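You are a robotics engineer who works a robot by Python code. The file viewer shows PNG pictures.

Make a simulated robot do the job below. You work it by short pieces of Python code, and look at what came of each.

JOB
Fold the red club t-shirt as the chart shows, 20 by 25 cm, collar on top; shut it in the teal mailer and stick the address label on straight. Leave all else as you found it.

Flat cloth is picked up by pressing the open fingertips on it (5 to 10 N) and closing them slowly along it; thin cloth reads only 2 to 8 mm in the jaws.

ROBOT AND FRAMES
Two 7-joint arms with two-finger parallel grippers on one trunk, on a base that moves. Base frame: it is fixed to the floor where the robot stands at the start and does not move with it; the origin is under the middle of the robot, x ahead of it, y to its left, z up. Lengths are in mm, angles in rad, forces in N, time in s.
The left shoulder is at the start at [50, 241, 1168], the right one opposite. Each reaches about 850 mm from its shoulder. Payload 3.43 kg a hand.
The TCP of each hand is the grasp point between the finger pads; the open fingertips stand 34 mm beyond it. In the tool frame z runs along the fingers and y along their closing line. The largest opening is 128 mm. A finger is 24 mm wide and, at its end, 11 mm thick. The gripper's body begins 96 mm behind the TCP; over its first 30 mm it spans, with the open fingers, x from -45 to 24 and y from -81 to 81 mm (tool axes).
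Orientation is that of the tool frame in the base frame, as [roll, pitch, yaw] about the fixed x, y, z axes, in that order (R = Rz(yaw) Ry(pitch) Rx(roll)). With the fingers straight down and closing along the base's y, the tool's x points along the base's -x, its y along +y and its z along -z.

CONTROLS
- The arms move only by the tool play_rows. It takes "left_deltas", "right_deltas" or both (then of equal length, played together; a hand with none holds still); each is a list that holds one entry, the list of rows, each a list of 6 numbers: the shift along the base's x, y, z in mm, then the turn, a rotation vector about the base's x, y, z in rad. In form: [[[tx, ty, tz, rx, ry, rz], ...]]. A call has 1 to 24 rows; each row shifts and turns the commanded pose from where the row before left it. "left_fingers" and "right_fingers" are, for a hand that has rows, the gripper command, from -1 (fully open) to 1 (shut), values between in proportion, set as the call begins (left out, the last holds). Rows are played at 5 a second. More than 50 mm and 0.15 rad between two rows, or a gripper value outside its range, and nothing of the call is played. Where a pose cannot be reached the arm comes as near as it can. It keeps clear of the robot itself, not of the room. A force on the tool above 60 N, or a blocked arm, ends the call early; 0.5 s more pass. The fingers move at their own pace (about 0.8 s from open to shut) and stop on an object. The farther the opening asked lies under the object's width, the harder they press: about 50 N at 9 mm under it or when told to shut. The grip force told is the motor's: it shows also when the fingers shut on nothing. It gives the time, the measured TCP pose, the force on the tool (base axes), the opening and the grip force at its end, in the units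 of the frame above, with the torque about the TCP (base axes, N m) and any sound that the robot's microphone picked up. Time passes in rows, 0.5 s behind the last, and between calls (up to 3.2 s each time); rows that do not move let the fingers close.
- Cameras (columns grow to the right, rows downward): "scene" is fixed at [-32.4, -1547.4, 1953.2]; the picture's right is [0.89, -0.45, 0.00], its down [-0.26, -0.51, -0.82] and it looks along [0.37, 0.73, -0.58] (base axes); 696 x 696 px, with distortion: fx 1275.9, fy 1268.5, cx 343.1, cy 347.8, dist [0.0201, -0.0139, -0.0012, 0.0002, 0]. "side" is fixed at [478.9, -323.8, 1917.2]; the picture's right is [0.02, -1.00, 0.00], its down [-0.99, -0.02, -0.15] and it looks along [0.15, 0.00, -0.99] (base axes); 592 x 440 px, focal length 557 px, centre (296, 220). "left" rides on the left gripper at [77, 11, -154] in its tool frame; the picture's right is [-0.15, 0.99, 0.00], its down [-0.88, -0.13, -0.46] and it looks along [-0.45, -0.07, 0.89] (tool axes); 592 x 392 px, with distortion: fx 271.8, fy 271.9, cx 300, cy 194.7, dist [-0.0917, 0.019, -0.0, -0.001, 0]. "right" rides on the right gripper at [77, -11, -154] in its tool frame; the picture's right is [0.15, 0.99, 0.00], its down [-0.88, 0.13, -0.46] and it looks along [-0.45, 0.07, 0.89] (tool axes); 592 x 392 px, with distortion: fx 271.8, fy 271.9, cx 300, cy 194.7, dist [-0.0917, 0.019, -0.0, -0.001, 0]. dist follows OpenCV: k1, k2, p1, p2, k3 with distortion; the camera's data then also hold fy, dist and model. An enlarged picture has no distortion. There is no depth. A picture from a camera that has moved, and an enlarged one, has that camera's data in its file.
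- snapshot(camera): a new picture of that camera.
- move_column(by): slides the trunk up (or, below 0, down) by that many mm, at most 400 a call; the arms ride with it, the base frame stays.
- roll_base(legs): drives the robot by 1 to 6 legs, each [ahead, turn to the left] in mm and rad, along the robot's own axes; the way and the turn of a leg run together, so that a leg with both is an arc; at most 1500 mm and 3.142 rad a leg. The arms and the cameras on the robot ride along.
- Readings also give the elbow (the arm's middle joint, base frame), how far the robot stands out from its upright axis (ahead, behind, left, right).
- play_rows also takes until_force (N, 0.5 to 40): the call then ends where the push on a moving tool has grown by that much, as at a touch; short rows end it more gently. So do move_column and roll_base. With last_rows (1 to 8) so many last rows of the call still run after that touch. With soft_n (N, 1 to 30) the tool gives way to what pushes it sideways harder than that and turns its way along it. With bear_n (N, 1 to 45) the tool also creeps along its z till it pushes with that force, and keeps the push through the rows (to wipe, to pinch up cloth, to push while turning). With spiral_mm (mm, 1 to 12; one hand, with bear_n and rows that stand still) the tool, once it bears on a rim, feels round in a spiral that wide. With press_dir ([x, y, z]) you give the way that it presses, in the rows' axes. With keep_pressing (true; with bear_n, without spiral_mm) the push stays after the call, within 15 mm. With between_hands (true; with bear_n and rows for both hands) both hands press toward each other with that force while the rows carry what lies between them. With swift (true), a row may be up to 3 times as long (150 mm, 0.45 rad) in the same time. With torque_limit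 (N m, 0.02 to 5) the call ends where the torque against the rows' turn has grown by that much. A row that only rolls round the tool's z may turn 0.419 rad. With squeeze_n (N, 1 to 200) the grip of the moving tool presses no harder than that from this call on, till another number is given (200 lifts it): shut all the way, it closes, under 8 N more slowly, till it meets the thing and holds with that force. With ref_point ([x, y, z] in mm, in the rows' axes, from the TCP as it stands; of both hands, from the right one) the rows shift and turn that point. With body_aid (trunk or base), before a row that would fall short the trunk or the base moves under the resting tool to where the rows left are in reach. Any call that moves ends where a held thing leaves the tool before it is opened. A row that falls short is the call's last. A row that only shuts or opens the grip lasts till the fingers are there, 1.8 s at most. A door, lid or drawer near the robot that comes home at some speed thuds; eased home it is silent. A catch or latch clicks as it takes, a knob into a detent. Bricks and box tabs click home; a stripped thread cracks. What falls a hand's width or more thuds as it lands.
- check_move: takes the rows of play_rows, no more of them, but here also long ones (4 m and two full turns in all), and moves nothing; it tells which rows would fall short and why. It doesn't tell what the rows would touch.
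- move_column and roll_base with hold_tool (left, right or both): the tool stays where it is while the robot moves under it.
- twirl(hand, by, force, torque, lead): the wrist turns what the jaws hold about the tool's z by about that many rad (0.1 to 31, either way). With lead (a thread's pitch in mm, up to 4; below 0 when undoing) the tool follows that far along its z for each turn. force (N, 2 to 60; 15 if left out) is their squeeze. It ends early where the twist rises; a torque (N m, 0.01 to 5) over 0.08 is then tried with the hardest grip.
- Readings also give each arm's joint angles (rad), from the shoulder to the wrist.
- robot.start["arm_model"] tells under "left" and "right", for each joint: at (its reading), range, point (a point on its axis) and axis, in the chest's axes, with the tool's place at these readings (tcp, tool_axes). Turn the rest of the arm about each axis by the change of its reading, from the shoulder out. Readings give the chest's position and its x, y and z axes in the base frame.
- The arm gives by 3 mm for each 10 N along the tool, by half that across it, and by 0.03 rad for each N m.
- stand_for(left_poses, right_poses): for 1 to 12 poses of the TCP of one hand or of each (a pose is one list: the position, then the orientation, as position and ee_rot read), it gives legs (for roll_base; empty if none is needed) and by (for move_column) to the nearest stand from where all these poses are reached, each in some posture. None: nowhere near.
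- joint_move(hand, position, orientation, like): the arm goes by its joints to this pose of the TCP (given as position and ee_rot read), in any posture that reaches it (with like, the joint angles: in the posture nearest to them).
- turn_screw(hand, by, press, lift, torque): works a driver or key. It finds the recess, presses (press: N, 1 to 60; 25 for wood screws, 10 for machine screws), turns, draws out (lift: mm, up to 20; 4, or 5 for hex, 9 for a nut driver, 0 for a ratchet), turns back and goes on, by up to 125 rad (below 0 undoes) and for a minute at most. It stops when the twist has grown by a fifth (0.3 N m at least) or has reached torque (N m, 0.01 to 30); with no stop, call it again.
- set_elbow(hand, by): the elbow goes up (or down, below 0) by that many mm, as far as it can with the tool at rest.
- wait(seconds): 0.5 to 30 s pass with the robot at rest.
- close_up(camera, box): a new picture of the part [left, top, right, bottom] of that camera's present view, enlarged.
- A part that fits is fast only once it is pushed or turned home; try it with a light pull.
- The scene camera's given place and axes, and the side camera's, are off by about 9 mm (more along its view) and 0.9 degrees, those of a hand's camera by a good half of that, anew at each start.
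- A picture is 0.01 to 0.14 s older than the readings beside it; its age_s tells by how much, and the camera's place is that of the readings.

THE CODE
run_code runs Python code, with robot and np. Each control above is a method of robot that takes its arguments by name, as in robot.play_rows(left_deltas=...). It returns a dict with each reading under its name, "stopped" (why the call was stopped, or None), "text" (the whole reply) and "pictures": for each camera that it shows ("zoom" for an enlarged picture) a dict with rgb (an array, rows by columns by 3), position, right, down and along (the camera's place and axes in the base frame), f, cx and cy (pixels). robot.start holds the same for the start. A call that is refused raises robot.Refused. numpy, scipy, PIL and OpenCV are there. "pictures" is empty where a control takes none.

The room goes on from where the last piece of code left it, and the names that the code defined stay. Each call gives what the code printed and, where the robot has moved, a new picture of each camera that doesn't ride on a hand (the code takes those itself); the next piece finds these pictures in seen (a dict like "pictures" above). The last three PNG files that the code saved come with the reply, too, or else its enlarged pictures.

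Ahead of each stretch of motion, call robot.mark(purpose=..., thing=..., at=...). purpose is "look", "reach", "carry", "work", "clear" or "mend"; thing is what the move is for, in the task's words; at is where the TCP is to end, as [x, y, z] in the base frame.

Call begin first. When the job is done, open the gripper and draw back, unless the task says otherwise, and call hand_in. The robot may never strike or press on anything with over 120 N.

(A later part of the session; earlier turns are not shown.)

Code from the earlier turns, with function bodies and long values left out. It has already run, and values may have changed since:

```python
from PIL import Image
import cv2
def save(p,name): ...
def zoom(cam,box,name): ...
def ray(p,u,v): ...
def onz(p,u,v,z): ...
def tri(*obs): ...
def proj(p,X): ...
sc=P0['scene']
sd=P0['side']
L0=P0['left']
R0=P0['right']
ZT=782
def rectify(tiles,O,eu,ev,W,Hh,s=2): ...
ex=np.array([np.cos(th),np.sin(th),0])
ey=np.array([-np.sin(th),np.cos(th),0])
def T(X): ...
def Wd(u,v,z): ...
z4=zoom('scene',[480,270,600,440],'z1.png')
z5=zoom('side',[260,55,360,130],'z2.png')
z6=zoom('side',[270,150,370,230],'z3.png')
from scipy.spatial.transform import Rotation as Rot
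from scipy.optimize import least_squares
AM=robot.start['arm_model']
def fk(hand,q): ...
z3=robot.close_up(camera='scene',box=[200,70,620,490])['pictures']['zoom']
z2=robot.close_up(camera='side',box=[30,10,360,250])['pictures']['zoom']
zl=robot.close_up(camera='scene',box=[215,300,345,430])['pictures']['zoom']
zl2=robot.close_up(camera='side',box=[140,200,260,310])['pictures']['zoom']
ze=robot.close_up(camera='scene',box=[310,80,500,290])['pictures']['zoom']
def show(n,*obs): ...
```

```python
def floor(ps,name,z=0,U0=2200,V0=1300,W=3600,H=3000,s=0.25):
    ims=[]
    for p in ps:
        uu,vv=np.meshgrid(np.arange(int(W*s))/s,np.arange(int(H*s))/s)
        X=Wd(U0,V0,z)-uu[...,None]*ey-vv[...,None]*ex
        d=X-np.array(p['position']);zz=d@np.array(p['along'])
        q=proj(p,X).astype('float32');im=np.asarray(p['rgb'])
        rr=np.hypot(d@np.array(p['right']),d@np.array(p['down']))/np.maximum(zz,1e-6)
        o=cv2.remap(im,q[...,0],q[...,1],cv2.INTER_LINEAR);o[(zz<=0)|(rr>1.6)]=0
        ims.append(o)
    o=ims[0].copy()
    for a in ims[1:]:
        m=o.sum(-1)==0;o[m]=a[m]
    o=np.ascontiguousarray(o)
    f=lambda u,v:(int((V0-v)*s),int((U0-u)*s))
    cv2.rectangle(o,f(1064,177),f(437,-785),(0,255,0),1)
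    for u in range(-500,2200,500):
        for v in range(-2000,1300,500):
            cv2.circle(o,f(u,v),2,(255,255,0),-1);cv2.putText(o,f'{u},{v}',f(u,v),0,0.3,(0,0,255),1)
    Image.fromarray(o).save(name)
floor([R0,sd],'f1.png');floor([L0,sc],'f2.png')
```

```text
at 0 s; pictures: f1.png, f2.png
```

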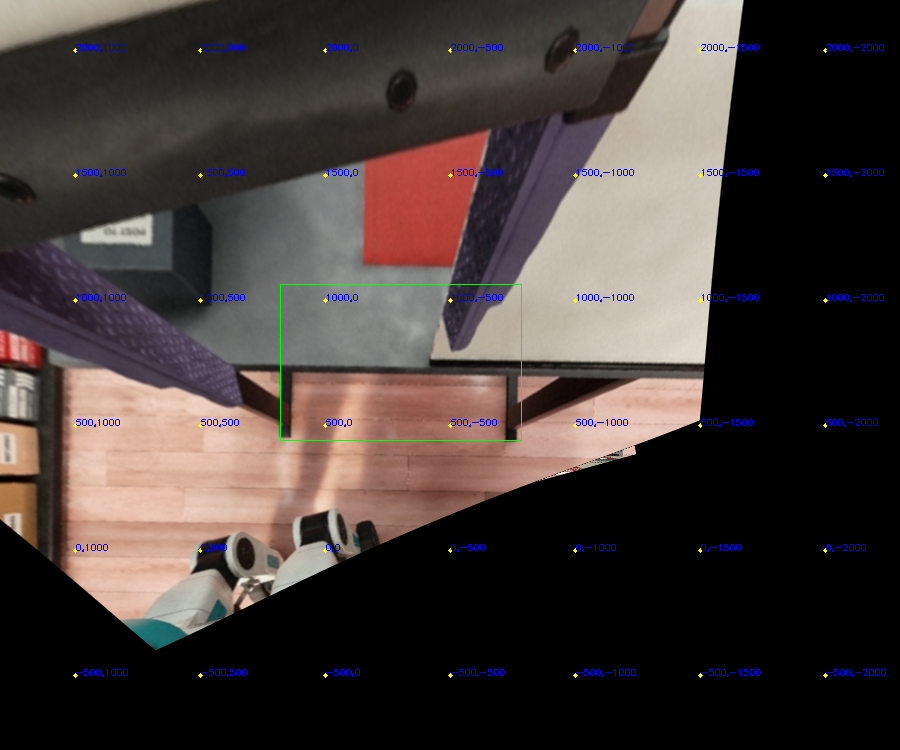

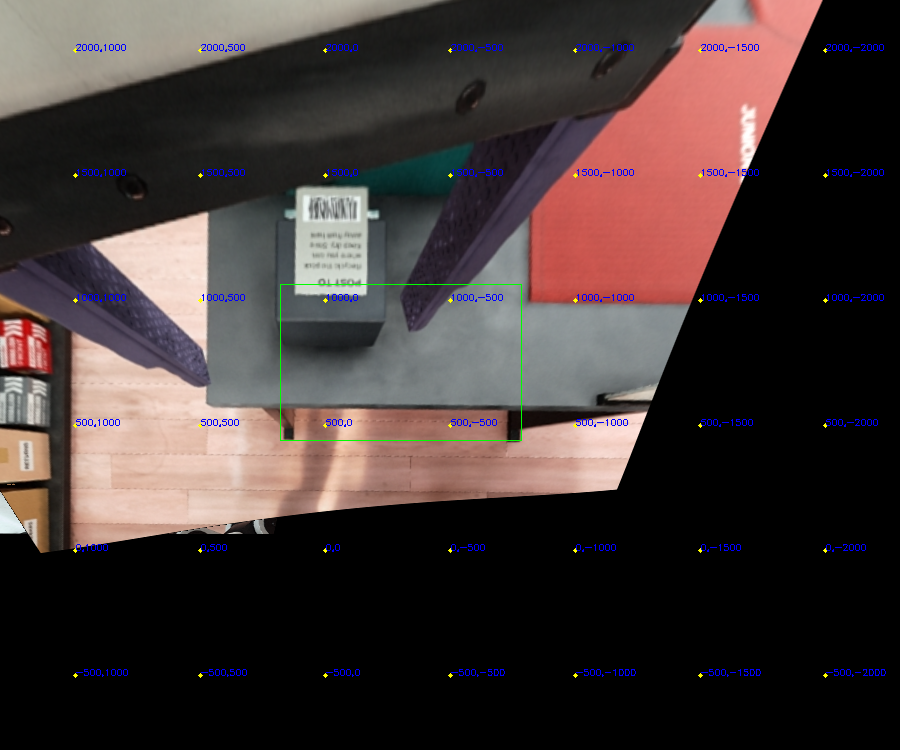

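```python
np.set_printoptions(precision=2,suppress=True,linewidth=150)
def Rtool(tilt=0,tdir=0,yaw=0):
    # fingers down, camera toward -x when yaw=0; yaw about vertical; then tilt the fingers toward the heading tdir (deg)
    R=Rot.from_euler('z',yaw,degrees=True).as_matrix()@np.diag([-1.,1,-1])
    ax=np.array([np.sin(np.radians(tdir)),-np.cos(np.radians(tdir)),0])
    return Rot.from_rotvec(ax*np.radians(tilt)).as_matrix()@R
def ik(hand,p,R,q0,elbow=None,w=0.02):
    rg=np.array(AM[hand]['range']);q0=np.clip(q0,rg[:,0]+.03,rg[:,1]-.03)
    def f(q):
        pp,RR,pts=fk(hand,q)
        r=[(pp-p),200*Rot.from_matrix(RR@R.T).as_rotvec(),0.5*(q-q0)]
        if elbow is not None:r.append(w*(pts[3]-elbow))
        return np.concatenate(r)
    s=least_squares(f,q0,bounds=(rg[:,0]+.02,rg[:,1]-.02))
    pp,RR,pts=fk(hand,s.x)
    return s.x,np.linalg.norm(pp-p),np.linalg.norm(Rot.from_matrix(RR@R.T).as_rotvec()),pts
for h,s in [('left',1),('right',-1)]:
    for i in range(7):
        q=np.zeros(7);q[i]=0.1
        print(h,i,np.round(Rot.from_matrix(fk(h,q)[1]@fk(h,np.zeros(7))[1].T).as_rotvec()*10,1),end=' ')
    print()
    for q6 in (-1.5,1.5):
      for q5 in (0,2.5,-2.5):
        q,e,er,pts=ik(h,np.array([420,s*190,-240.]),Rtool(35),np.array([0.3,0.3,0,2,q5,q6,0]),elbow=np.array([100,s*330,-290.]))
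        print(h,q,round(e,1),round(er,3),pts[3])
```

```text
left 0 [ 0. -1.  0.] left 1 [ 1. -0.  0.] left 2 [ 0. -0.  1.] left 3 [ 0. -1. -0.] left 4 [-0. -0.  1.] left 5 [ 0. -1. -0.] left 6 [-0. -0.  1.] 
left [ 0.37  0.46 -0.47  2.45  0.31 -1.99  0.72] 0.1 0.001 [ 167.71  372.08 -255.97]
left [ 0.37  0.47 -0.47  2.45  0.31 -1.99  0.72] 0.1 0.001 [ 167.75  372.15 -255.91]
left [ 0.15 -0.24 -0.13  2.45 -0.3  -1.99 -0.11] 0.3 0.002 [ 114.24  163.83 -293.92]
left [ 0.37  0.47 -0.47  2.45 -2.83  1.99 -2.42] 0.1 0.001 [ 167.97  372.54 -255.61]
left [ 0.15 -0.07 -0.31  2.45  2.84  1.99 -2.98] 7.9 0.087 [ 114.19  214.75 -302.79]
left [ 0.37  0.47 -0.47  2.45 -2.83  1.99 -2.42] 0.1 0.001 [ 167.92  372.48 -255.67]
right 0 [ 0. -1.  0.] right 1 [-1.  0.  0.] right 2 [-0.  0. -1.] right 3 [-0. -1. -0.] right 4 [-0. -0. -1.] right 5 [-0. -1.  0.] right 6 [ 0. -0. -1.] 
right [ 0.37  0.47 -0.47  2.45  0.31 -1.99  0.72] 0.1 0.001 [ 167.87 -372.15 -255.84]
right [ 0.37  0.47 -0.47  2.45  0.31 -1.99  0.72] 0.1 0.001 [ 167.92 -372.22 -255.79]
right [ 0.15 -0.25 -0.13  2.45 -0.31 -1.99 -0.12] 0.3 0.002 [ 114.4  -163.12 -293.76]
right [ 0.37  0.47 -0.47  2.45 -2.83  1.99 -2.42] 0.1 0.001 [ 168.   -372.37 -255.67]
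right [ 0.15 -0.07 -0.31  2.45  2.84  1.99 -2.98] 7.9 0.087 [ 114.32 -214.71 -302.81]
right [ 0.37  0.47 -0.47  2.45 -2.83  1.99 -2.42] 0.1 0.001 [ 167.95 -372.3  -255.73]
at 0 s; pictures: none, as the robot has not moved
```

```python
def body_pts(hand,q,opening=128):
    # sample spheres (point, radius) in the chest frame
    p,R,pts=fk(hand,q);S=[]
    for t in np.linspace(0,1,7):
        S.append((pts[1]+(pts[3]-pts[1])*t,58));S.append((pts[3]+(pts[5]-pts[3])*t,52))
    for z in (-236,-190,-150):S.append((p+R@[0,0,z],50))
    for y in (-50,0,50):S.append((p+R@[-10,y,-120],40))
    S.append((p+R@[80,0,-160],32))
    for s in (-1,1):
        for z in (-80,-50,-20,5,24):S.append((p+R@[0,s*(opening/2+8),z],13))
    return np.array([s[0] for s in S]),np.array([s[1] for s in S])
BOXES={'chart':([432,-775,780],[460,-340,1100]),'lid':([712,-215,780],[730,232,1208]),'disp':([510,-50,780],[665,80,862]),'table':([437,-785,740],[1064,177,ZT]),'box':([718,-156,780],[1018,162,858])}
def clear(Pw,rad,names=None):
    Pt=np.stack([Pw@ex,Pw@ey,Pw[:,2]],1);o={}
    for n,(a,b) in BOXES.items():
        if names and n not in names:continue
        d=np.linalg.norm(np.maximum(np.maximum(np.array(a)-Pt,Pt-np.array(b)),0),axis=1)-rad;o[n]=d.min()
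    return o
q0=np.array(robot.start['right_joint angles']);ql=np.array(robot.start['left_joint angles'])
PL,rl=body_pts('left',ql);C0=np.array([0,0,1168.2])
for tgt,tilt in [((400,-270,950),40),((480,-280,1190),70),((420,-290,1000),50),((380,-270,930),35)]:
  for seed in ([0.3,0.3,-0.3,2.3,0.3,-1.8,0.5],[0.3,0.3,-0.3,2.3,-2.7,1.8,-2.5]):
    q,e,er,pts=ik('right',np.array(tgt)-C0,Rtool(tilt),np.array(seed),elbow=np.array([100,-330,-290.]))
    mn={};dev=0;dl=1e9
    a=fk('right',q0)[0];b=fk('right',q)[0]
    for t in np.linspace(0,1,21):
        qq=q0+(q-q0)*t;P,r=body_pts('right',qq)
        for k,v in clear(P+C0,r).items():mn[k]=min(mn.get(k,1e9),round(v))
        dl=min(dl,(np.linalg.norm(P[:,None]-PL[None],axis=2)-r[:,None]-rl[None]).min())
        dev=max(dev,np.linalg.norm(np.cross(fk('right',qq)[0]-a,(b-a)/np.linalg.norm(b-a))))
    P,r=body_pts('right',q)
    print(tgt,tilt,q,round(e,1),pts[3],mn,'left',round(dl),'dev',round(dev),'radius',round((np.hypot(P[:,0],P[:,1])+r).max()))
```

```text
(400, -270, 950) 40 [ 0.21  0.44 -0.    2.49  0.46 -1.99  0.39] 16.7 [ 126.75 -373.13 -270.56] {'chart': 9, 'lid': 97, 'disp': 75, 'table': 132, 'box': 204} left -52 dev 456 radius 565
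(400, -270, 950) 40 [ 0.21  0.44 -0.    2.49 -2.69  1.99 -2.75] 16.8 [ 126.79 -373.21 -270.51] {'chart': -2, 'lid': 171, 'disp': 75, 'table': 132, 'box': 212} left 3 dev 125 radius 565
(480, -280, 1190) 70 [ 0.79  0.42  0.02  2.48  0.43 -1.99  0.34] 0.1 [ 265.13 -367.19 -185.33] {'chart': -14, 'lid': 124, 'disp': 255, 'table': 161, 'box': 346} left -10 dev 427 radius 627
(480, -280, 1190) 70 [ 0.79  0.42  0.02  2.48 -2.72  1.99 -2.8 ] 0.1 [ 265.11 -367.2  -185.34] {'chart': -14, 'lid': 124, 'disp': 229, 'table': 161, 'box': 338} left -43 dev 103 radius 627
(420, -290, 1000) 50 [ 0.29  0.33  0.18  2.49  0.45 -1.99  0.19] 21.4 [ 152.63 -344.52 -274.4 ] {'chart': -3, 'lid': 91, 'disp': 121, 'table': 151, 'box': 222} left -14 dev 486 radius 601
(420, -290, 1000) 50 [ 0.29  0.33  0.18  2.49 -2.69  1.99 -2.96] 21.5 [ 152.65 -344.62 -274.36] {'chart': -3, 'lid': 144, 'disp': 121, 'table': 151, 'box': 222} left -12 dev 164 radius 601
(380, -270, 930) 35 [ 0.17  0.54 -0.04  2.49  0.55 -1.99  0.5 ] 17.2 [ 114.42 -399.41 -259.45] {'chart': 19, 'lid': 97, 'disp': 76, 'table': 110, 'box': 197} left -47 dev 439 radius 548
(380, -270, 930) 35 [ 0.17  0.54 -0.04  2.49 -2.59  1.99 -2.65] 17.2 [ 114.46 -399.48 -259.4 ] {'chart': -1, 'lid': 186, 'disp': 76, 'table': 110, 'box': 219} left 29 dev 107 radius 548
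at 0 s; pictures: none, as the robot has not moved
```

```python
from scipy.spatial.transform import Slerp
from scipy.interpolate import PchipInterpolator
S=dict(robot.start)
def upd(r,quiet=False):
    global S
    S.update({k:v for k,v in r.items() if k!='pictures'})
    if not quiet: rep()
    return r
def pose(h): return np.array(S[h+'_position'],float),Rot.from_euler('xyz',S[h+'_ee_rot']).as_matrix()
def rep():
    print('t',S['time'],'stopped',S['stopped'],'base',S['robot x, y, heading'],'chest z',S['chest position'][2],'out',S['stands out'])
    for h in ('left','right'):
        F=np.array(S[h+'_wrist_force'])
        print(' ',h,'T',T(S[h+'_position']).round(1),'F',T(F).round(1),'w',S[h+'_width'],'g',S[h+'_grasp_force'],'elb',T(S[h+'_elbow']).round(0),'q',np.array(S[h+'_joint angles']))
def deltas(h,poses,start=None):
    p,R=start if start is not None else pose(h);rows=[]
    for p2,R2 in poses:
        rows.append([float(x) for x in np.r_[p2-p,Rot.from_matrix(R2@R.T).as_rotvec()]]);p,R=p2,R2
    return rows
def spline(h,wps,n,ts=None,ease=True,start=None):
    wps=[start if start is not None else pose(h)]+list(wps)
    P=np.array([w[0] for w in wps]);Rs=Rot.from_matrix([w[1] for w in wps])
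    if ts is None:
        d=np.linalg.norm(np.diff(P,axis=0),axis=1)+300*np.array([(Rs[i+1]*Rs[i].inv()).magnitude() for i in range(len(wps)-1)])+1e-3
        ts=np.cumsum(d)/d.sum()
    ts=np.r_[0,ts];ts=ts/ts[-1]
    s=np.arange(1,n+1)/n
    if ease:s=0.5*s+0.5*(0.5-0.5*np.cos(np.pi*s))
    s=np.clip(s,0,1)
    return list(zip(PchipInterpolator(ts,P)(s),Slerp(ts,Rs)(s).as_matrix()))
def mx(rows):
    a=np.array(rows);return round(np.linalg.norm(a[:,:3],axis=1).max(),1),round(np.linalg.norm(a[:,3:],axis=1).max(),3)
Lp=spline('left',[(np.array([420,130,960.]),Rtool(30))],16)
Rp=spline('right',[(np.array([330,-290,940.]),Rtool(20,-90,-90))],16)
dl,dr=deltas('left',Lp),deltas('right',Rp);print(mx(dl),mx(dr))
r=robot.check_move(left_deltas=[dl],right_deltas=[dr]);print(r)
for h,pp,q in (('left',Lp,ql),('right',Rp,q0)):
    for p,R in pp:q,e,er,pts=ik(h,p-C0,R,q)
    P,rr=body_pts(h,q);print(h,q,e,pts[3],(np.hypot(P[:,0],P[:,1])+rr).max())
```

```text
(np.float64(17.6), np.float64(0.042)) (np.float64(11.4), np.float64(0.128))
{'stopped': None, 'text': 'every row is in reach', 'every row is in reach': '', 'pictures': {}}
left [ 1.72  0.71 -1.73  2.34  1.08 -1.49  1.67] 6.37878620623598e-05 [295.76 428.35  32.94] 578.53348565432
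right [ 2.29  0.8  -2.41  2.31 -1.48  1.39 -0.28] 9.429333279664285e-05 [ 230.09 -453.27  138.13] 566.3218030059554
at 0 s; pictures: scene, side
```

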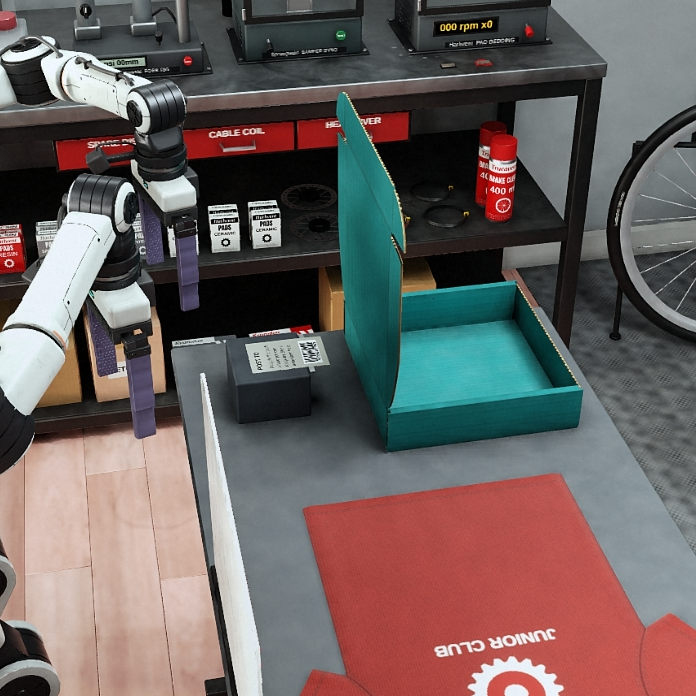

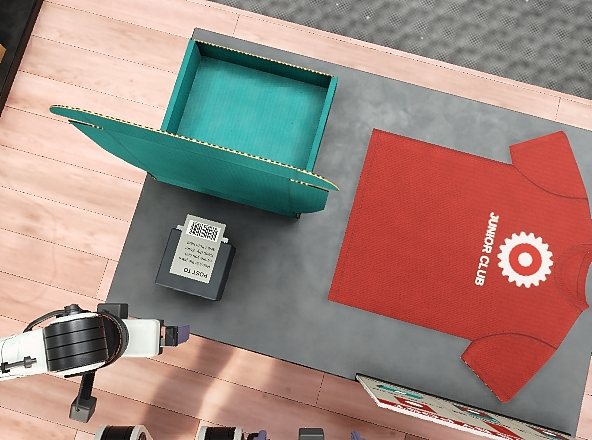

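```python
CAL=[]
def snap(c,name=None):
    p=robot.snapshot(camera=c)['pictures'][c]
    if name:save(p,name)
    return p
def zq(cam,box): return robot.close_up(camera=cam,box=box)['pictures']['zoom']
cal0=dict(S=dict(S),a=zq('scene',[120,220,236,336]),b=zq('scene',[70,335,186,451]),c=zq('side',[130,295,230,370]),lab=zq('left',[210,150,360,280]))
Rp=spline('right',[(np.array([295,-310,945.]),Rtool(20,-90,-90))],15)
dr=deltas('right',Rp);print(mx(dr),robot.check_move(right_deltas=[dr])['text'])
robot.mark(purpose='reach',thing='red club t-shirt: right arm drawn in for the drive round the table',at=[295,-310,945])
upd(robot.play_rows(right_deltas=[dr],right_fingers=0.1))
R1=snap('right','right.png')
floor([R1],'f1.png',U0=1700,V0=500)
```

```text
(np.float64(10.4), np.float64(0.137)) every row is in reach
t 3.4 stopped None base [-0.6, 3.9, -0.001] chest z 1167.9 out [480.0, 280.0, 290.0, 570.0]
  left T [ 439.    36.5 1038.3] F [-0.1 -0.   0.1] w 127.9 g 0.1 elb [ 288.  293. 1233.] q [ 1.78 -0.03 -1.49  1.31  1.75 -1.7   1.36]
  right T [ 363.4 -226.7  944.5] F [-1.  -0.6  0.9] w 57.9 g 0.2 elb [ 317. -435. 1252.] q [ 2.16  1.04 -2.22  2.45 -1.58  1.61 -0.26]
at 3 s; pictures: scene, side, right.png, f1.png
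```

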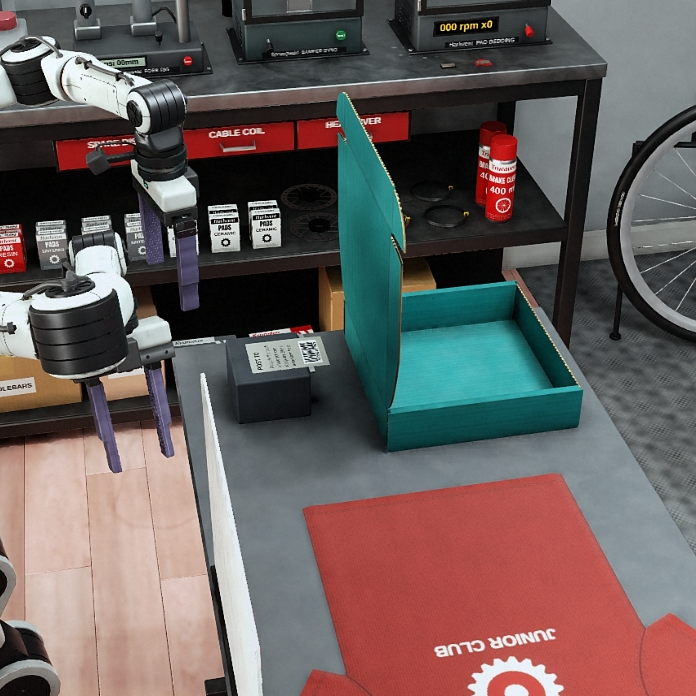

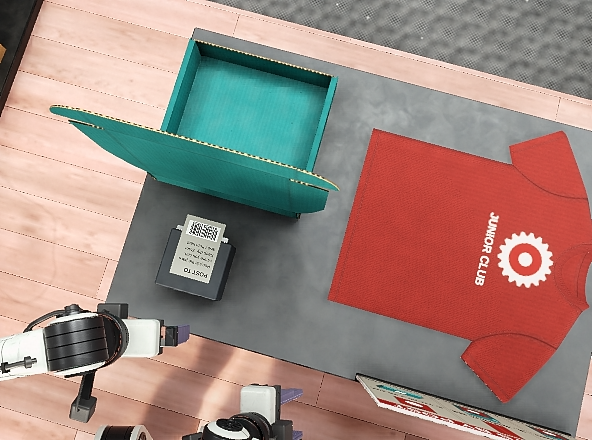

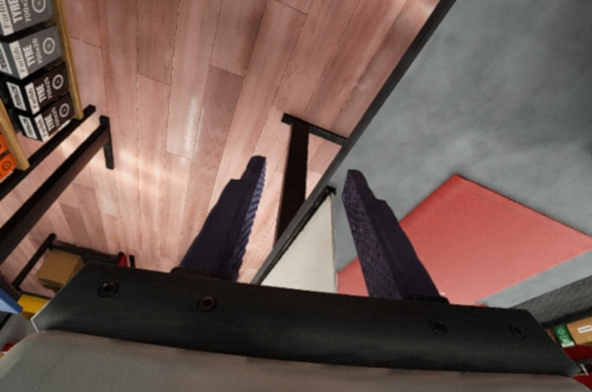

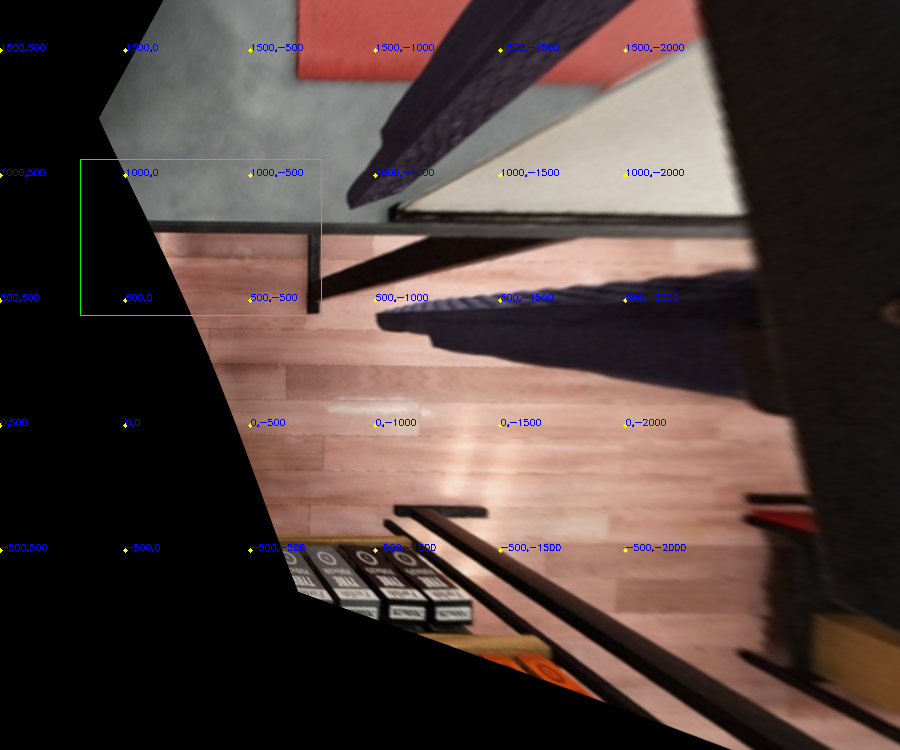

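```python
cal1=dict(S=dict(S),a=zq('scene',[75,365,191,481]),c=zq('side',[225,365,325,440]),R=R1)
for z in (0,100,900):print(z,T(onz(sd,41,1,z)),T(onz(sd,1,108,z)))
for z in (850,900,950):print(z,T(onz(sc,10,104,z)),T(onz(sc,606,64,z)),T(onz(sc,215,72,z)),T(onz(sc,415,50,z)))
print('leg',[T(onz(sc,563,350,z)) for z in (0,50,100)])
def base():
    x,y,h=S['robot x, y, heading'];return np.array([x,y,0.]),h
def simlegs(legs,b=None,h=None,n=12):
    if b is None:b,h=base()
    b=np.array(b,float);out=[(b.copy(),h)]
    for a,t in legs:
        for i in range(n):
            hm=h+t/n/2;b=b+a/n*np.array([np.cos(hm),np.sin(hm),0])*(np.sinc(t/n/2/np.pi));h+=t/n;out.append((b.copy(),h))
    return out
BOXES['bench']=([-600,930,0],[1560,1500,920]);BOXES['machines']=([-600,1020,900],[1500,1500,1400]);BOXES['shelf']=([-900,-1050,0],[-385,300,1900]);BOXES['bike']=([1650,850,0],[3000,1400,1100])
def drive_clear(legs,dz=0,qs=None):
    Ps=[body_pts(hh,np.array(S[hh+'_joint angles']) if qs is None else qs[hh],S[hh+'_width']) for hh in ('left','right')]
    P=np.vstack([p[0] for p in Ps])+[0,0,S['chest position'][2]+dz];r=np.concatenate([p[1] for p in Ps])
    ex_=np.array([[140,130,350],[140,-130,350],[0,130,100],[0,-130,100],[0,120,760],[0,-120,760],[-130,0,900],[0,0,1000]]);P=np.vstack([P,ex_]);r=np.r_[r,[80,80,100,100,110,110,150,150]]
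    mn={}
    for b,h in simlegs(legs):
        Pw=P@Rot.from_euler('z',h).as_matrix().T+b
        for k,v in clear(Pw,r).items():mn[k]=min(mn.get(k,1e9),round(v))
    print('end',T(b),np.degrees(h)+14.5,mn)
r75=np.radians
legs=[[0,r75(60.5)],[410,0],[300*r75(75),-r75(75)],[620,0],[450*np.pi/2,-np.pi/2]]
for k in (3,4,5):drive_clear(legs[:k],55)
```

```text
0 [1372.39 1014.26    0.  ] [ 942.56 1015.05    0.  ]
100 [1329.21  951.26  100.  ] [921.8  952.01 100.  ]
900 [983.85 447.26 900.  ] [755.8  447.68 900.  ]
850 [ 217.64 1021.11  850.  ] [1492.7   952.06  850.  ] [ 651.5  1095.65  850.  ] [1106.2  1121.52  850.  ]
900 [223.91 906.57 900.  ] [1441.18  840.64  900.  ] [638.11 977.73 900.  ] [1072.2  1002.42  900.  ]
950 [230.19 792.02 950.  ] [1389.67  729.23  950.  ] [624.72 859.8  950.  ] [1038.2   883.33  950.  ]
leg [array([1523.56, 1059.32,    0.  ]), array([1493.67,  993.65,   50.  ]), array([1463.79,  927.97,  100.  ])]
end [394.95 621.61   0.  ] -0.0572957795130673 {'chart': 109, 'lid': 42, 'disp': 113, 'table': 149, 'box': 171, 'bench': 76, 'machines': 20, 'shelf': 106, 'bike': 817}
end [1014.95  620.99    0.  ] -0.0572957795130673 {'chart': 109, 'lid': 2, 'disp': 113, 'table': 149, 'box': 171, 'bench': 76, 'machines': 20, 'shelf': 106, 'bike': 282}
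end [1464.5   170.54    0.  ] -90.05729577951308 {'chart': 109, 'lid': 2, 'disp': 113, 'table': 149, 'box': 161, 'bench': 76, 'machines': 20, 'shelf': 106, 'bike': 203}
at 3 s; pictures: 042_zoom.png, 043_zoom.png
```

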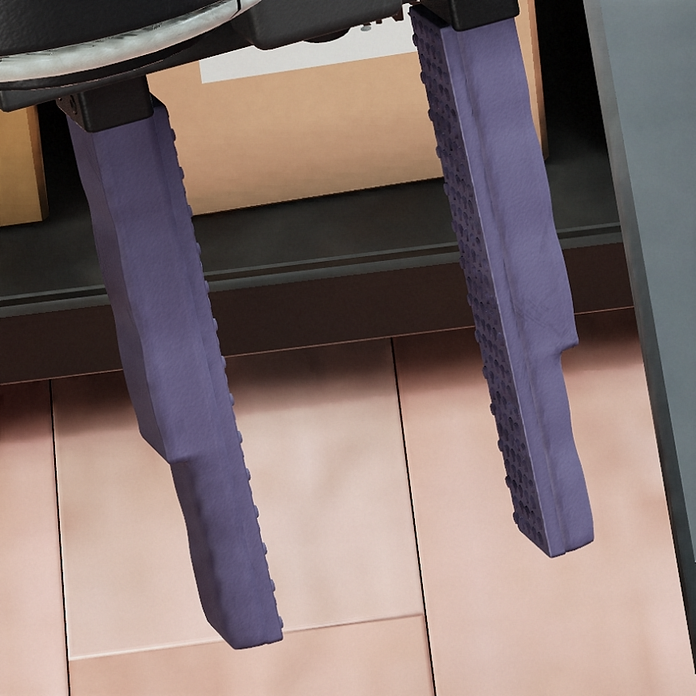

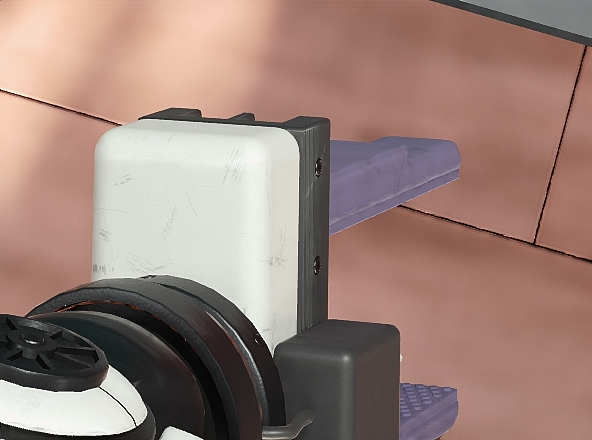

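```python
BOXES['bench']=([-600,985,0],[1560,1500,870]);BOXES['machines']=([-600,1080,850],[1500,1500,1400])
robot.mark(purpose='reach',thing='red club t-shirt: stand tall for the drive past the mailer lid',at=[295,-310,1000])
upd(robot.move_column(by=55))
upd(robot.set_elbow(hand='right',by=70))
legs=[[0,r75(60.5)],[455,0],[300*r75(75),-r75(75)],[600,0],[450*np.pi/2,-np.pi/2]]
for k in (3,4,5):drive_clear(legs[:k])
```

```text
t 4.7 stopped None base [-0.6, 3.9, -0.001] chest z 1222.5 out [480.0, 280.0, 290.0, 570.0]
  left T [ 439.6   36.5 1092.8] F [ 0.3 -0.8 -0.2] w 127.9 g 0.1 elb [ 288.  292. 1288.] q [ 1.78 -0.03 -1.49  1.31  1.75 -1.7   1.36]
  right T [ 363.2 -226.2  999.3] F [-0.6 -0.5  0.3] w 57.9 g 0.0 elb [ 317. -434. 1310.] q [ 2.17  1.04 -2.24  2.45 -1.57  1.6  -0.26]
t 5.6 stopped None base [-0.6, 3.9, -0.001] chest z 1223.5 out [480.0, 280.0, 290.0, 540.0]
  left T [ 439.2   36.7 1093.1] F [ 0.3 -0.7  0.8] w 127.9 g 0.0 elb [ 288.  292. 1289.] q [ 1.78 -0.03 -1.49  1.31  1.75 -1.7   1.36]
  right T [ 363.1 -226.1 1000.3] F [-0.9 -0.5  0.6] w 57.9 g 0.1 elb [ 308. -406. 1374.] q [ 2.44  0.86 -2.55  2.45 -1.5   1.36 -0.27]
end [406.64 665.07   0.  ] -0.0572957795130673 {'chart': 109, 'lid': 84, 'disp': 114, 'table': 149, 'box': 207, 'bench': 88, 'machines': 37, 'shelf': 106, 'bike': 794}
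end [1006.64  664.47    0.  ] -0.0572957795130673 {'chart': 109, 'lid': 61, 'disp': 114, 'table': 149, 'box': 206, 'bench': 88, 'machines': 37, 'shelf': 106, 'bike': 268}
end [1456.19  214.02    0.  ] -90.05729577951308 {'chart': 109, 'lid': 61, 'disp': 114, 'table': 149, 'box': 156, 'bench': 88, 'machines': 37, 'shelf': 106, 'bike': 188}
at 6 s; pictures: scene, side
```

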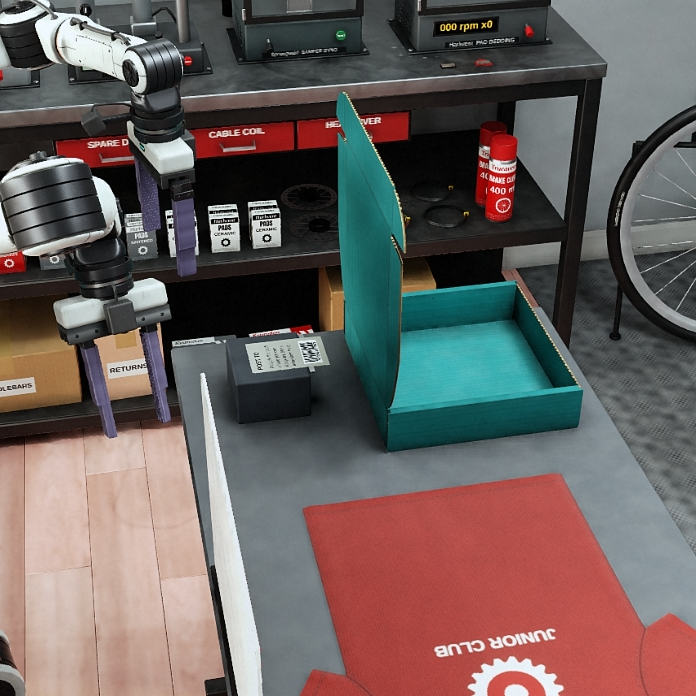

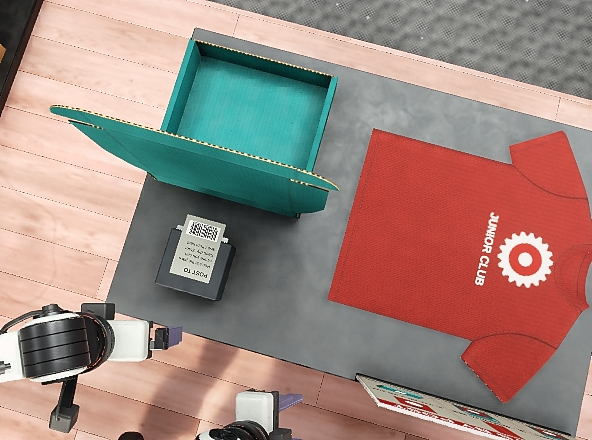

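```python
for hd,r in [(75,450),(70,400),(66,300),(70,250),(80,500)]:
    s=(660-4-r*(1-np.cos(r75(hd))))/np.sin(r75(hd))
    legs=[[0,r75(hd-14.44)],[s,0],[r*r75(hd),-r75(hd)],[300,0]]
    print(hd,r,round(s),end=' ');drive_clear(legs)
```

```text
75 450 334 end [819.48 659.66   0.  ] 0.0027042204869278663 {'chart': 109, 'lid': 58, 'disp': 114, 'table': 149, 'box': 202, 'bench': 95, 'machines': 64, 'shelf': 105, 'bike': 416}
70 400 418 end [817.26 659.66   0.  ] 0.0027042204869225372 {'chart': 109, 'lid': 58, 'disp': 114, 'table': 123, 'box': 202, 'bench': 95, 'machines': 57, 'shelf': 108, 'bike': 418}
66 300 523 end [785.3  659.66   0.  ] 0.0027042204869225372 {'chart': 109, 'lid': 58, 'disp': 114, 'table': 100, 'box': 202, 'bench': 93, 'machines': 41, 'shelf': 108, 'bike': 445}
70 250 523 end [712.23 659.66   0.  ] 0.0027042204869225372 {'chart': 109, 'lid': 58, 'disp': 114, 'table': 123, 'box': 202, 'bench': 91, 'machines': 32, 'shelf': 108, 'bike': 510}
80 500 247 end [833.63 659.66   0.  ] 0.0027042204869101027 {'chart': 109, 'lid': 58, 'disp': 114, 'table': 172, 'box': 202, 'bench': 95, 'machines': 68, 'shelf': 97, 'bike': 404}
at 6 s; pictures: none, as the robot has not moved
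```

```python
hd,r=80,500;s=247
legs=[[0,float(r75(hd-14.44))],[s,0],[float(r*r75(hd-12)),float(-r75(hd-12))]]
drive_clear(legs)
def tcp_after(legs,h='right'):
    b0,h0=base();b,hh=simlegs(legs)[-1]
    return (Rot.from_euler('z',hh-h0).as_matrix()@(pose(h)[0]-b0)+b).round().tolist()
robot.mark(purpose='reach',thing='red club t-shirt: drive round to the front of the table',at=tcp_after(legs))
r=upd(robot.roll_base(legs=legs));print(r['text'][:300])
print(T(base()[0]),np.degrees(base()[1])+14.5)
R2=snap('right','right.png');L2=snap('left','left.png')
```

```text
end [429.75 649.14   0.  ] 12.002704220486923 {'chart': 109, 'lid': 85, 'disp': 114, 'table': 172, 'box': 246, 'bench': 100, 'machines': 69, 'shelf': 97, 'bike': 759}
t 13.6 stopped None base [582.1, 513.0, -0.051] chest z 1223.5 out [480.0, 280.0, 290.0, 540.0]
  left T [ 876.   658.6 1093.1] F [-0.3  0.5  0.1] w 127.9 g 0.1 elb [ 739.  924. 1288.] q [ 1.78 -0.03 -1.49  1.31  1.75 -1.7   1.36]
  right T [ 786.8  400.5 1000. ] F [ 0.2 -0.7 -0.2] w 57.9 g 0.0 elb [ 722.  223. 1372.] q [ 2.44  0.87 -2.55  2.45 -1.5   1.37 -0.27]
time: 13.6
left_position: [1013.0, 418.3, 1093.1]
left_ee_rot: [3.142, 0.0, 3.091]
left_wrist_force: [-0.2, 0.6, 0.1]
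left_torque: [-0.37, -0.06, 0.08]
left_width: 127.9
left_grasp_force: 0.1
left_joint angles: [1.777, -0.031, -1.489, 1.309, 1.752, -1.695, 1.361]
left_elbow: [947.0, 709.0, 1288.0]
r
[435.11 642.41   0.  ] 11.577915244832802
at 14 s; pictures: scene, side, right.png, left.png
```

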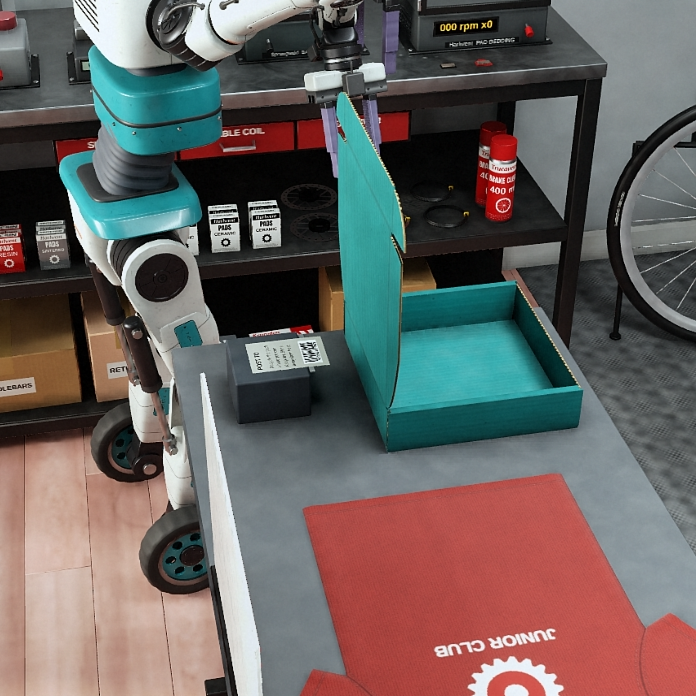

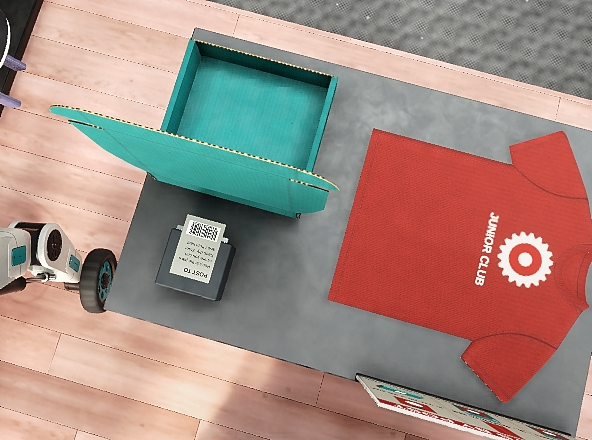

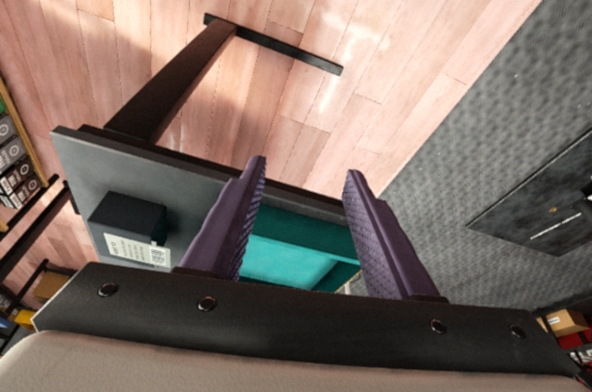

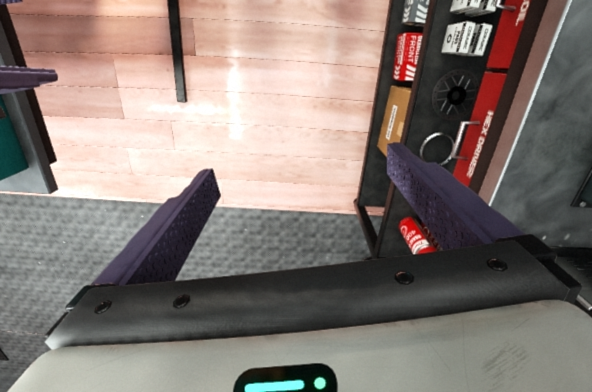

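```python
floor([R2],'f1.png',U0=3000,V0=1300)
z=zoom('right',[380,60,592,392],'z1.png')
for u,v in [(467,227),(560,255),(591,132),(591,245),(341,70),(205,18)]:print(T(onz(R2,u,v,0)))
cal2=dict(S=dict(S),R=R2,L=L2,Rz=zq('right',[40,110,260,280]))
```

```text
z1.png (393, 592, 3) {'position': array([ 857.2,  316. , 1118.6]), 'right': array([ 0.99,  0.09, -0.05]), 'down': array([ 0.09, -0.68,  0.73]), 'along': array([ 0.03, -0.73, -0.68]), 'f': 286.5, 'cx': 236.4, 'cy': 158.4, 'age_s': 0.024}
[2278.74 -493.9     0.  ]
[3300.   -495.15    0.  ]
[2285.63  350.06    0.  ]
[3389.07 -301.97    0.  ]
[1009.98  139.7     0.  ]
[455.85 145.05   0.  ]
at 14 s; pictures: f1.png, z1.png
```

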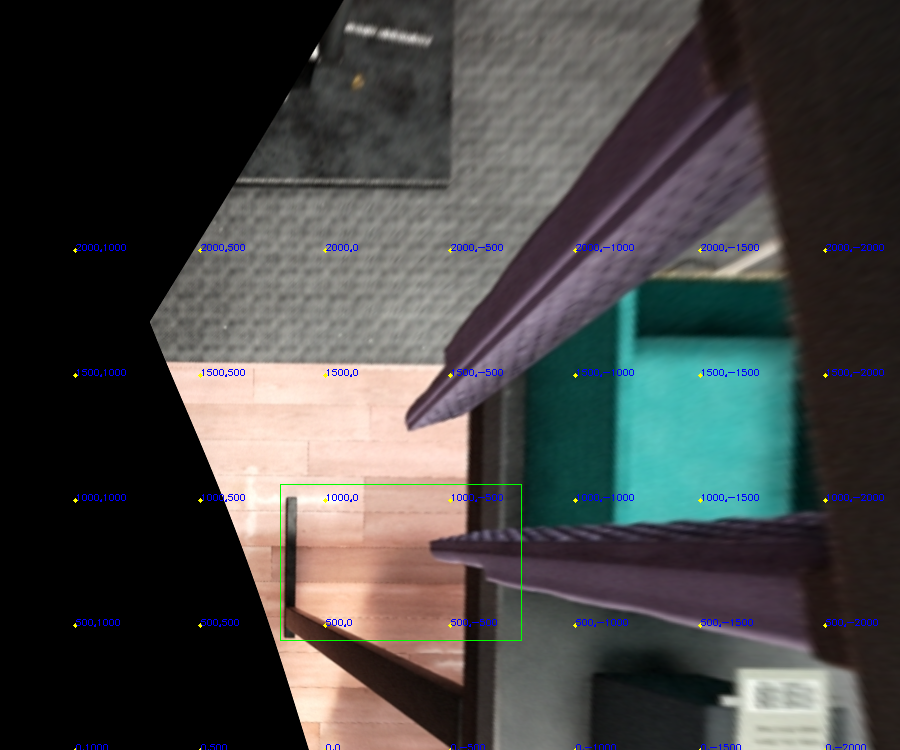

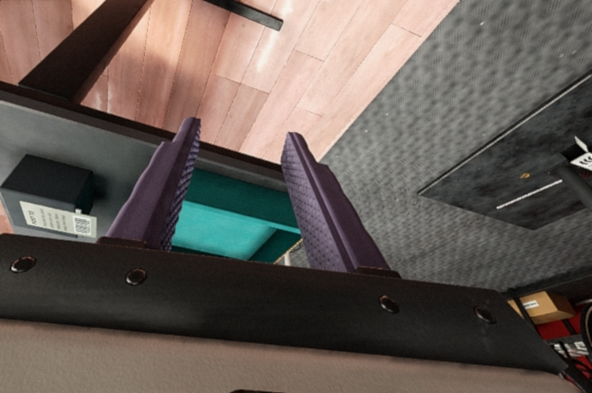

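```python
zp=zq('scene',[40,40,260,300]);save(zp,'z1.png')
def onV(p,u,v,V):
    o,r=ray(p,u,v);return o+r*(V-o@ey)/(r@ey)
b,h=base();Rb=Rot.from_euler('z',h).as_matrix()
for nm,u,v,yy in [('pelvis front',201,215,-130),('waist front',221,120,-110),('hip',188,268,-200)]:
    o,r=ray(sc,u,v);n=Rb[:,1];X=o+r*((b@n+yy)-o@n)/(r@n);print(nm,Rb.T@(X-b))
a=r75(11.58)
legs=[[float(500*a),float(-a)],[470,0],[float(430*np.pi/2),float(-np.pi/2)],[330,0]]
drive_clear(legs)
robot.mark(purpose='reach',thing='red club t-shirt: drive round to the front of the table',at=tcp_after(legs))
r=upd(robot.roll_base(legs=legs))
print(T(base()[0]),np.degrees(base()[1])+14.5)
R3=snap('right','right.png');L3=snap('left','left.png')
```

```text
pelvis front [  86.52 -130.    816.43]
waist front [ 142.03 -110.    985.24]
hip [  33.9  -200.    755.75]
end [1435.45 -107.45    0.  ] -90.00208475516722 {'chart': 516, 'lid': 53, 'disp': 295, 'table': 141, 'box': 142, 'bench': 102, 'machines': 102, 'shelf': 612, 'bike': 196}
t 23.1 stopped None base [1342.4, -454.1, -1.847] chest z 1223.5 out [480.0, 280.0, 290.0, 540.0]
  left T [1329.8 -537.4 1092.9] F [0.2 0.1 1.6] w 127.9 g 0.0 elb [1618. -463. 1288.] q [ 1.78 -0.03 -1.49  1.31  1.75 -1.7   1.36]
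  right T [1097.5 -392.9  999.7] F [-0.8  0.4  0.2] w 57.9 g 0.0 elb [ 939. -290. 1372.] q [ 2.44  0.87 -2.55  2.45 -1.5   1.37 -0.27]
[1413.34 -103.53    0.  ] -91.32530476066304
at 23 s; pictures: scene, side, z1.png, right.png, left.png
```

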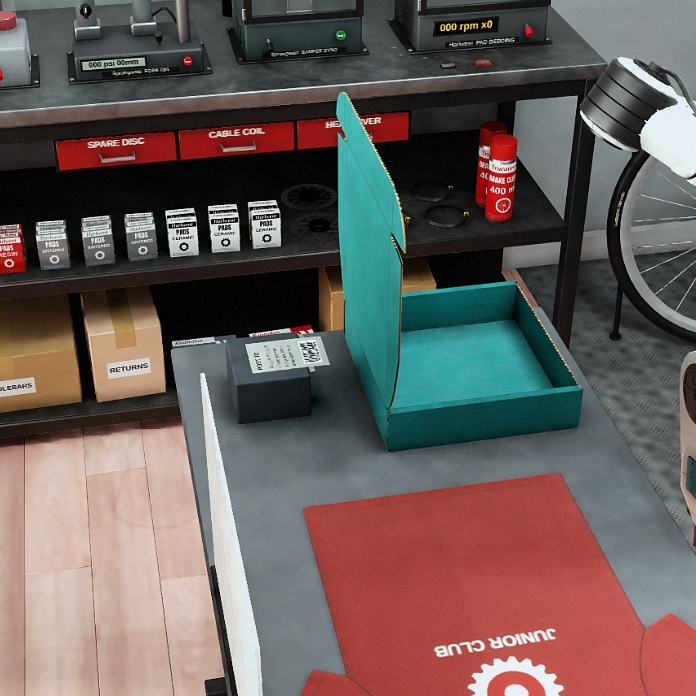

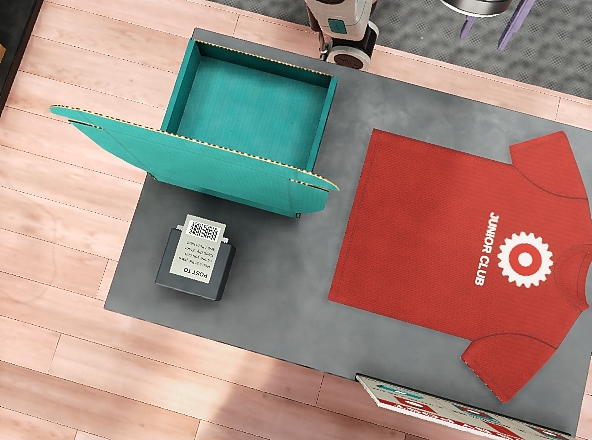

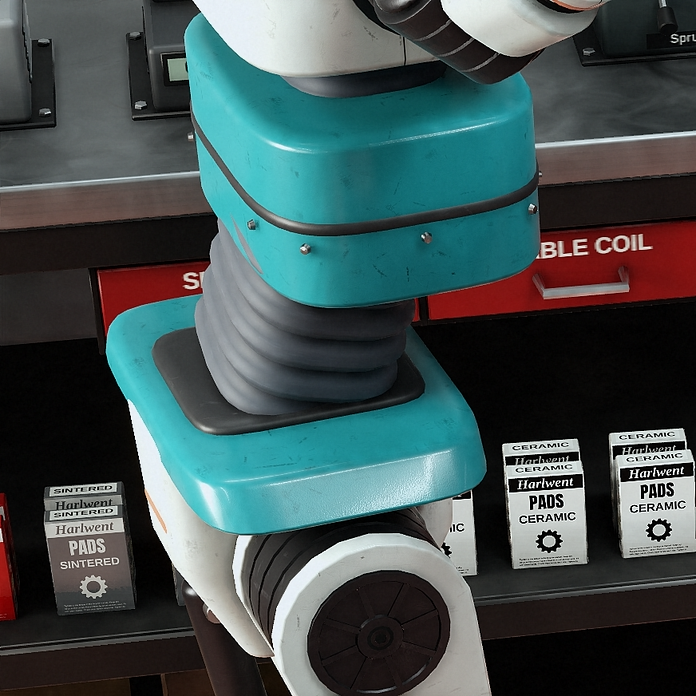

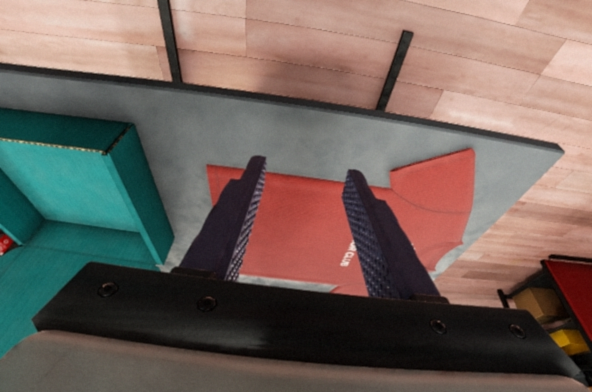

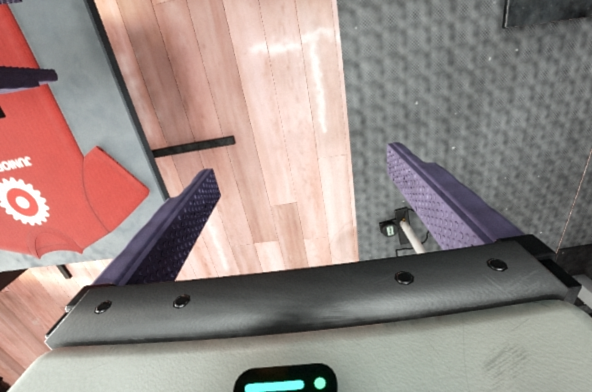

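```python
print('pump',T(onz(L3,388,228,0)),T(onz(L3,410,215,0)))
def montage(items,name,r=10,k=7,cols=8):
    n=len(items);sz=2*r*k;rows=(n+cols-1)//cols
    M=np.zeros((rows*(sz+2),cols*(sz+2),3),'uint8')
    for i,(lab,p,u,v) in enumerate(items):
        im=np.asarray(p['rgb']);A=np.array([[1/k,0,u-r-0.5+0.5/k],[0,1/k,v-r-0.5+0.5/k]])
        c=cv2.warpAffine(im,A,(sz,sz),flags=cv2.INTER_CUBIC|cv2.WARP_INVERSE_MAP)
        c=np.ascontiguousarray((255*(c/255.)**0.7).astype('uint8'))
        m=sz//2
        for a,b in (((m-20,m),(m-5,m)),((m+5,m),(m+20,m)),((m,m-20),(m,m-5)),((m,m+5),(m,m+20))):cv2.line(c,a,b,(255,255,0),1)
        cv2.putText(c,f'{i} {lab}',(2,12),0,0.42,(255,255,255),1)
        y,x=divmod(i,cols);M[y*(sz+2):y*(sz+2)+sz,x*(sz+2):x*(sz+2)+sz]=c
    Image.fromarray(M).save(name)
OBS=[('hemB','scene',sc,304,508),('hemB','side',sd,328,299),('hemB','left',L0,119,182),('hemB','right',R0,263,231),('hemB','right',R1,456,174),
('hemF','scene',sc,561,473),('hemF','side',sd,374,128),('hemF','right',R3,207,165),
('tBL','scene',sc,171,349),('tBL','side',seen['side'],104,307),('tBL','left',L0,394,124),('tBL','right',R2,51,131),
('tFL','scene',z3,562,392),('tFL','side',z2,295,37),('tFL','left',L2,52,192),
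('slT','side',sd,562,131),('slT','right',R3,474,149),('slT','left',L3,149,190),
('slU','side',sd,510,146),('slU','right',R3,391,171),('slU','left',L3,98,147),('slU','scene',sc,668,613),
('bFR','scene',z4,523,489),('bFR','side',z5,462,125),('bFR','right',R3,133,125),
('gear','side',sd,525,259),('gear','left',L3,22,201),
('l1','scene',zl,163,236),('l1','side',zl2,174,290),('l1','left',L0,291,203),('l1','right',R2,104,233),
('l2','scene',zl,202,392),('l2','side',zl2,331,334),('l2','left',L0,248,200),('l2','right',R0,389,286),
('l4','scene',zl,562,193),('l4','side',zl2,246,56),('l4','left',L0,295,269),('l4','right',R2,170,249),
('l3','scene',zl,614,346),('l3','side',zl2,400,99),('l3','left',L0,245,265),
('foot1','right',R2,341,70),('foot1','left',L2,182,101),('foot2','right',R3,407,32),('foot2','left',L3,234,141)]
montage([(o[0]+' '+o[1],o[2],o[3],o[4]) for o in OBS],'m.png')
```

```text
pump [ 1686.94 -1376.58     0.  ] [ 1809.32 -1312.32     0.  ]
at 23 s; pictures: m.png
```

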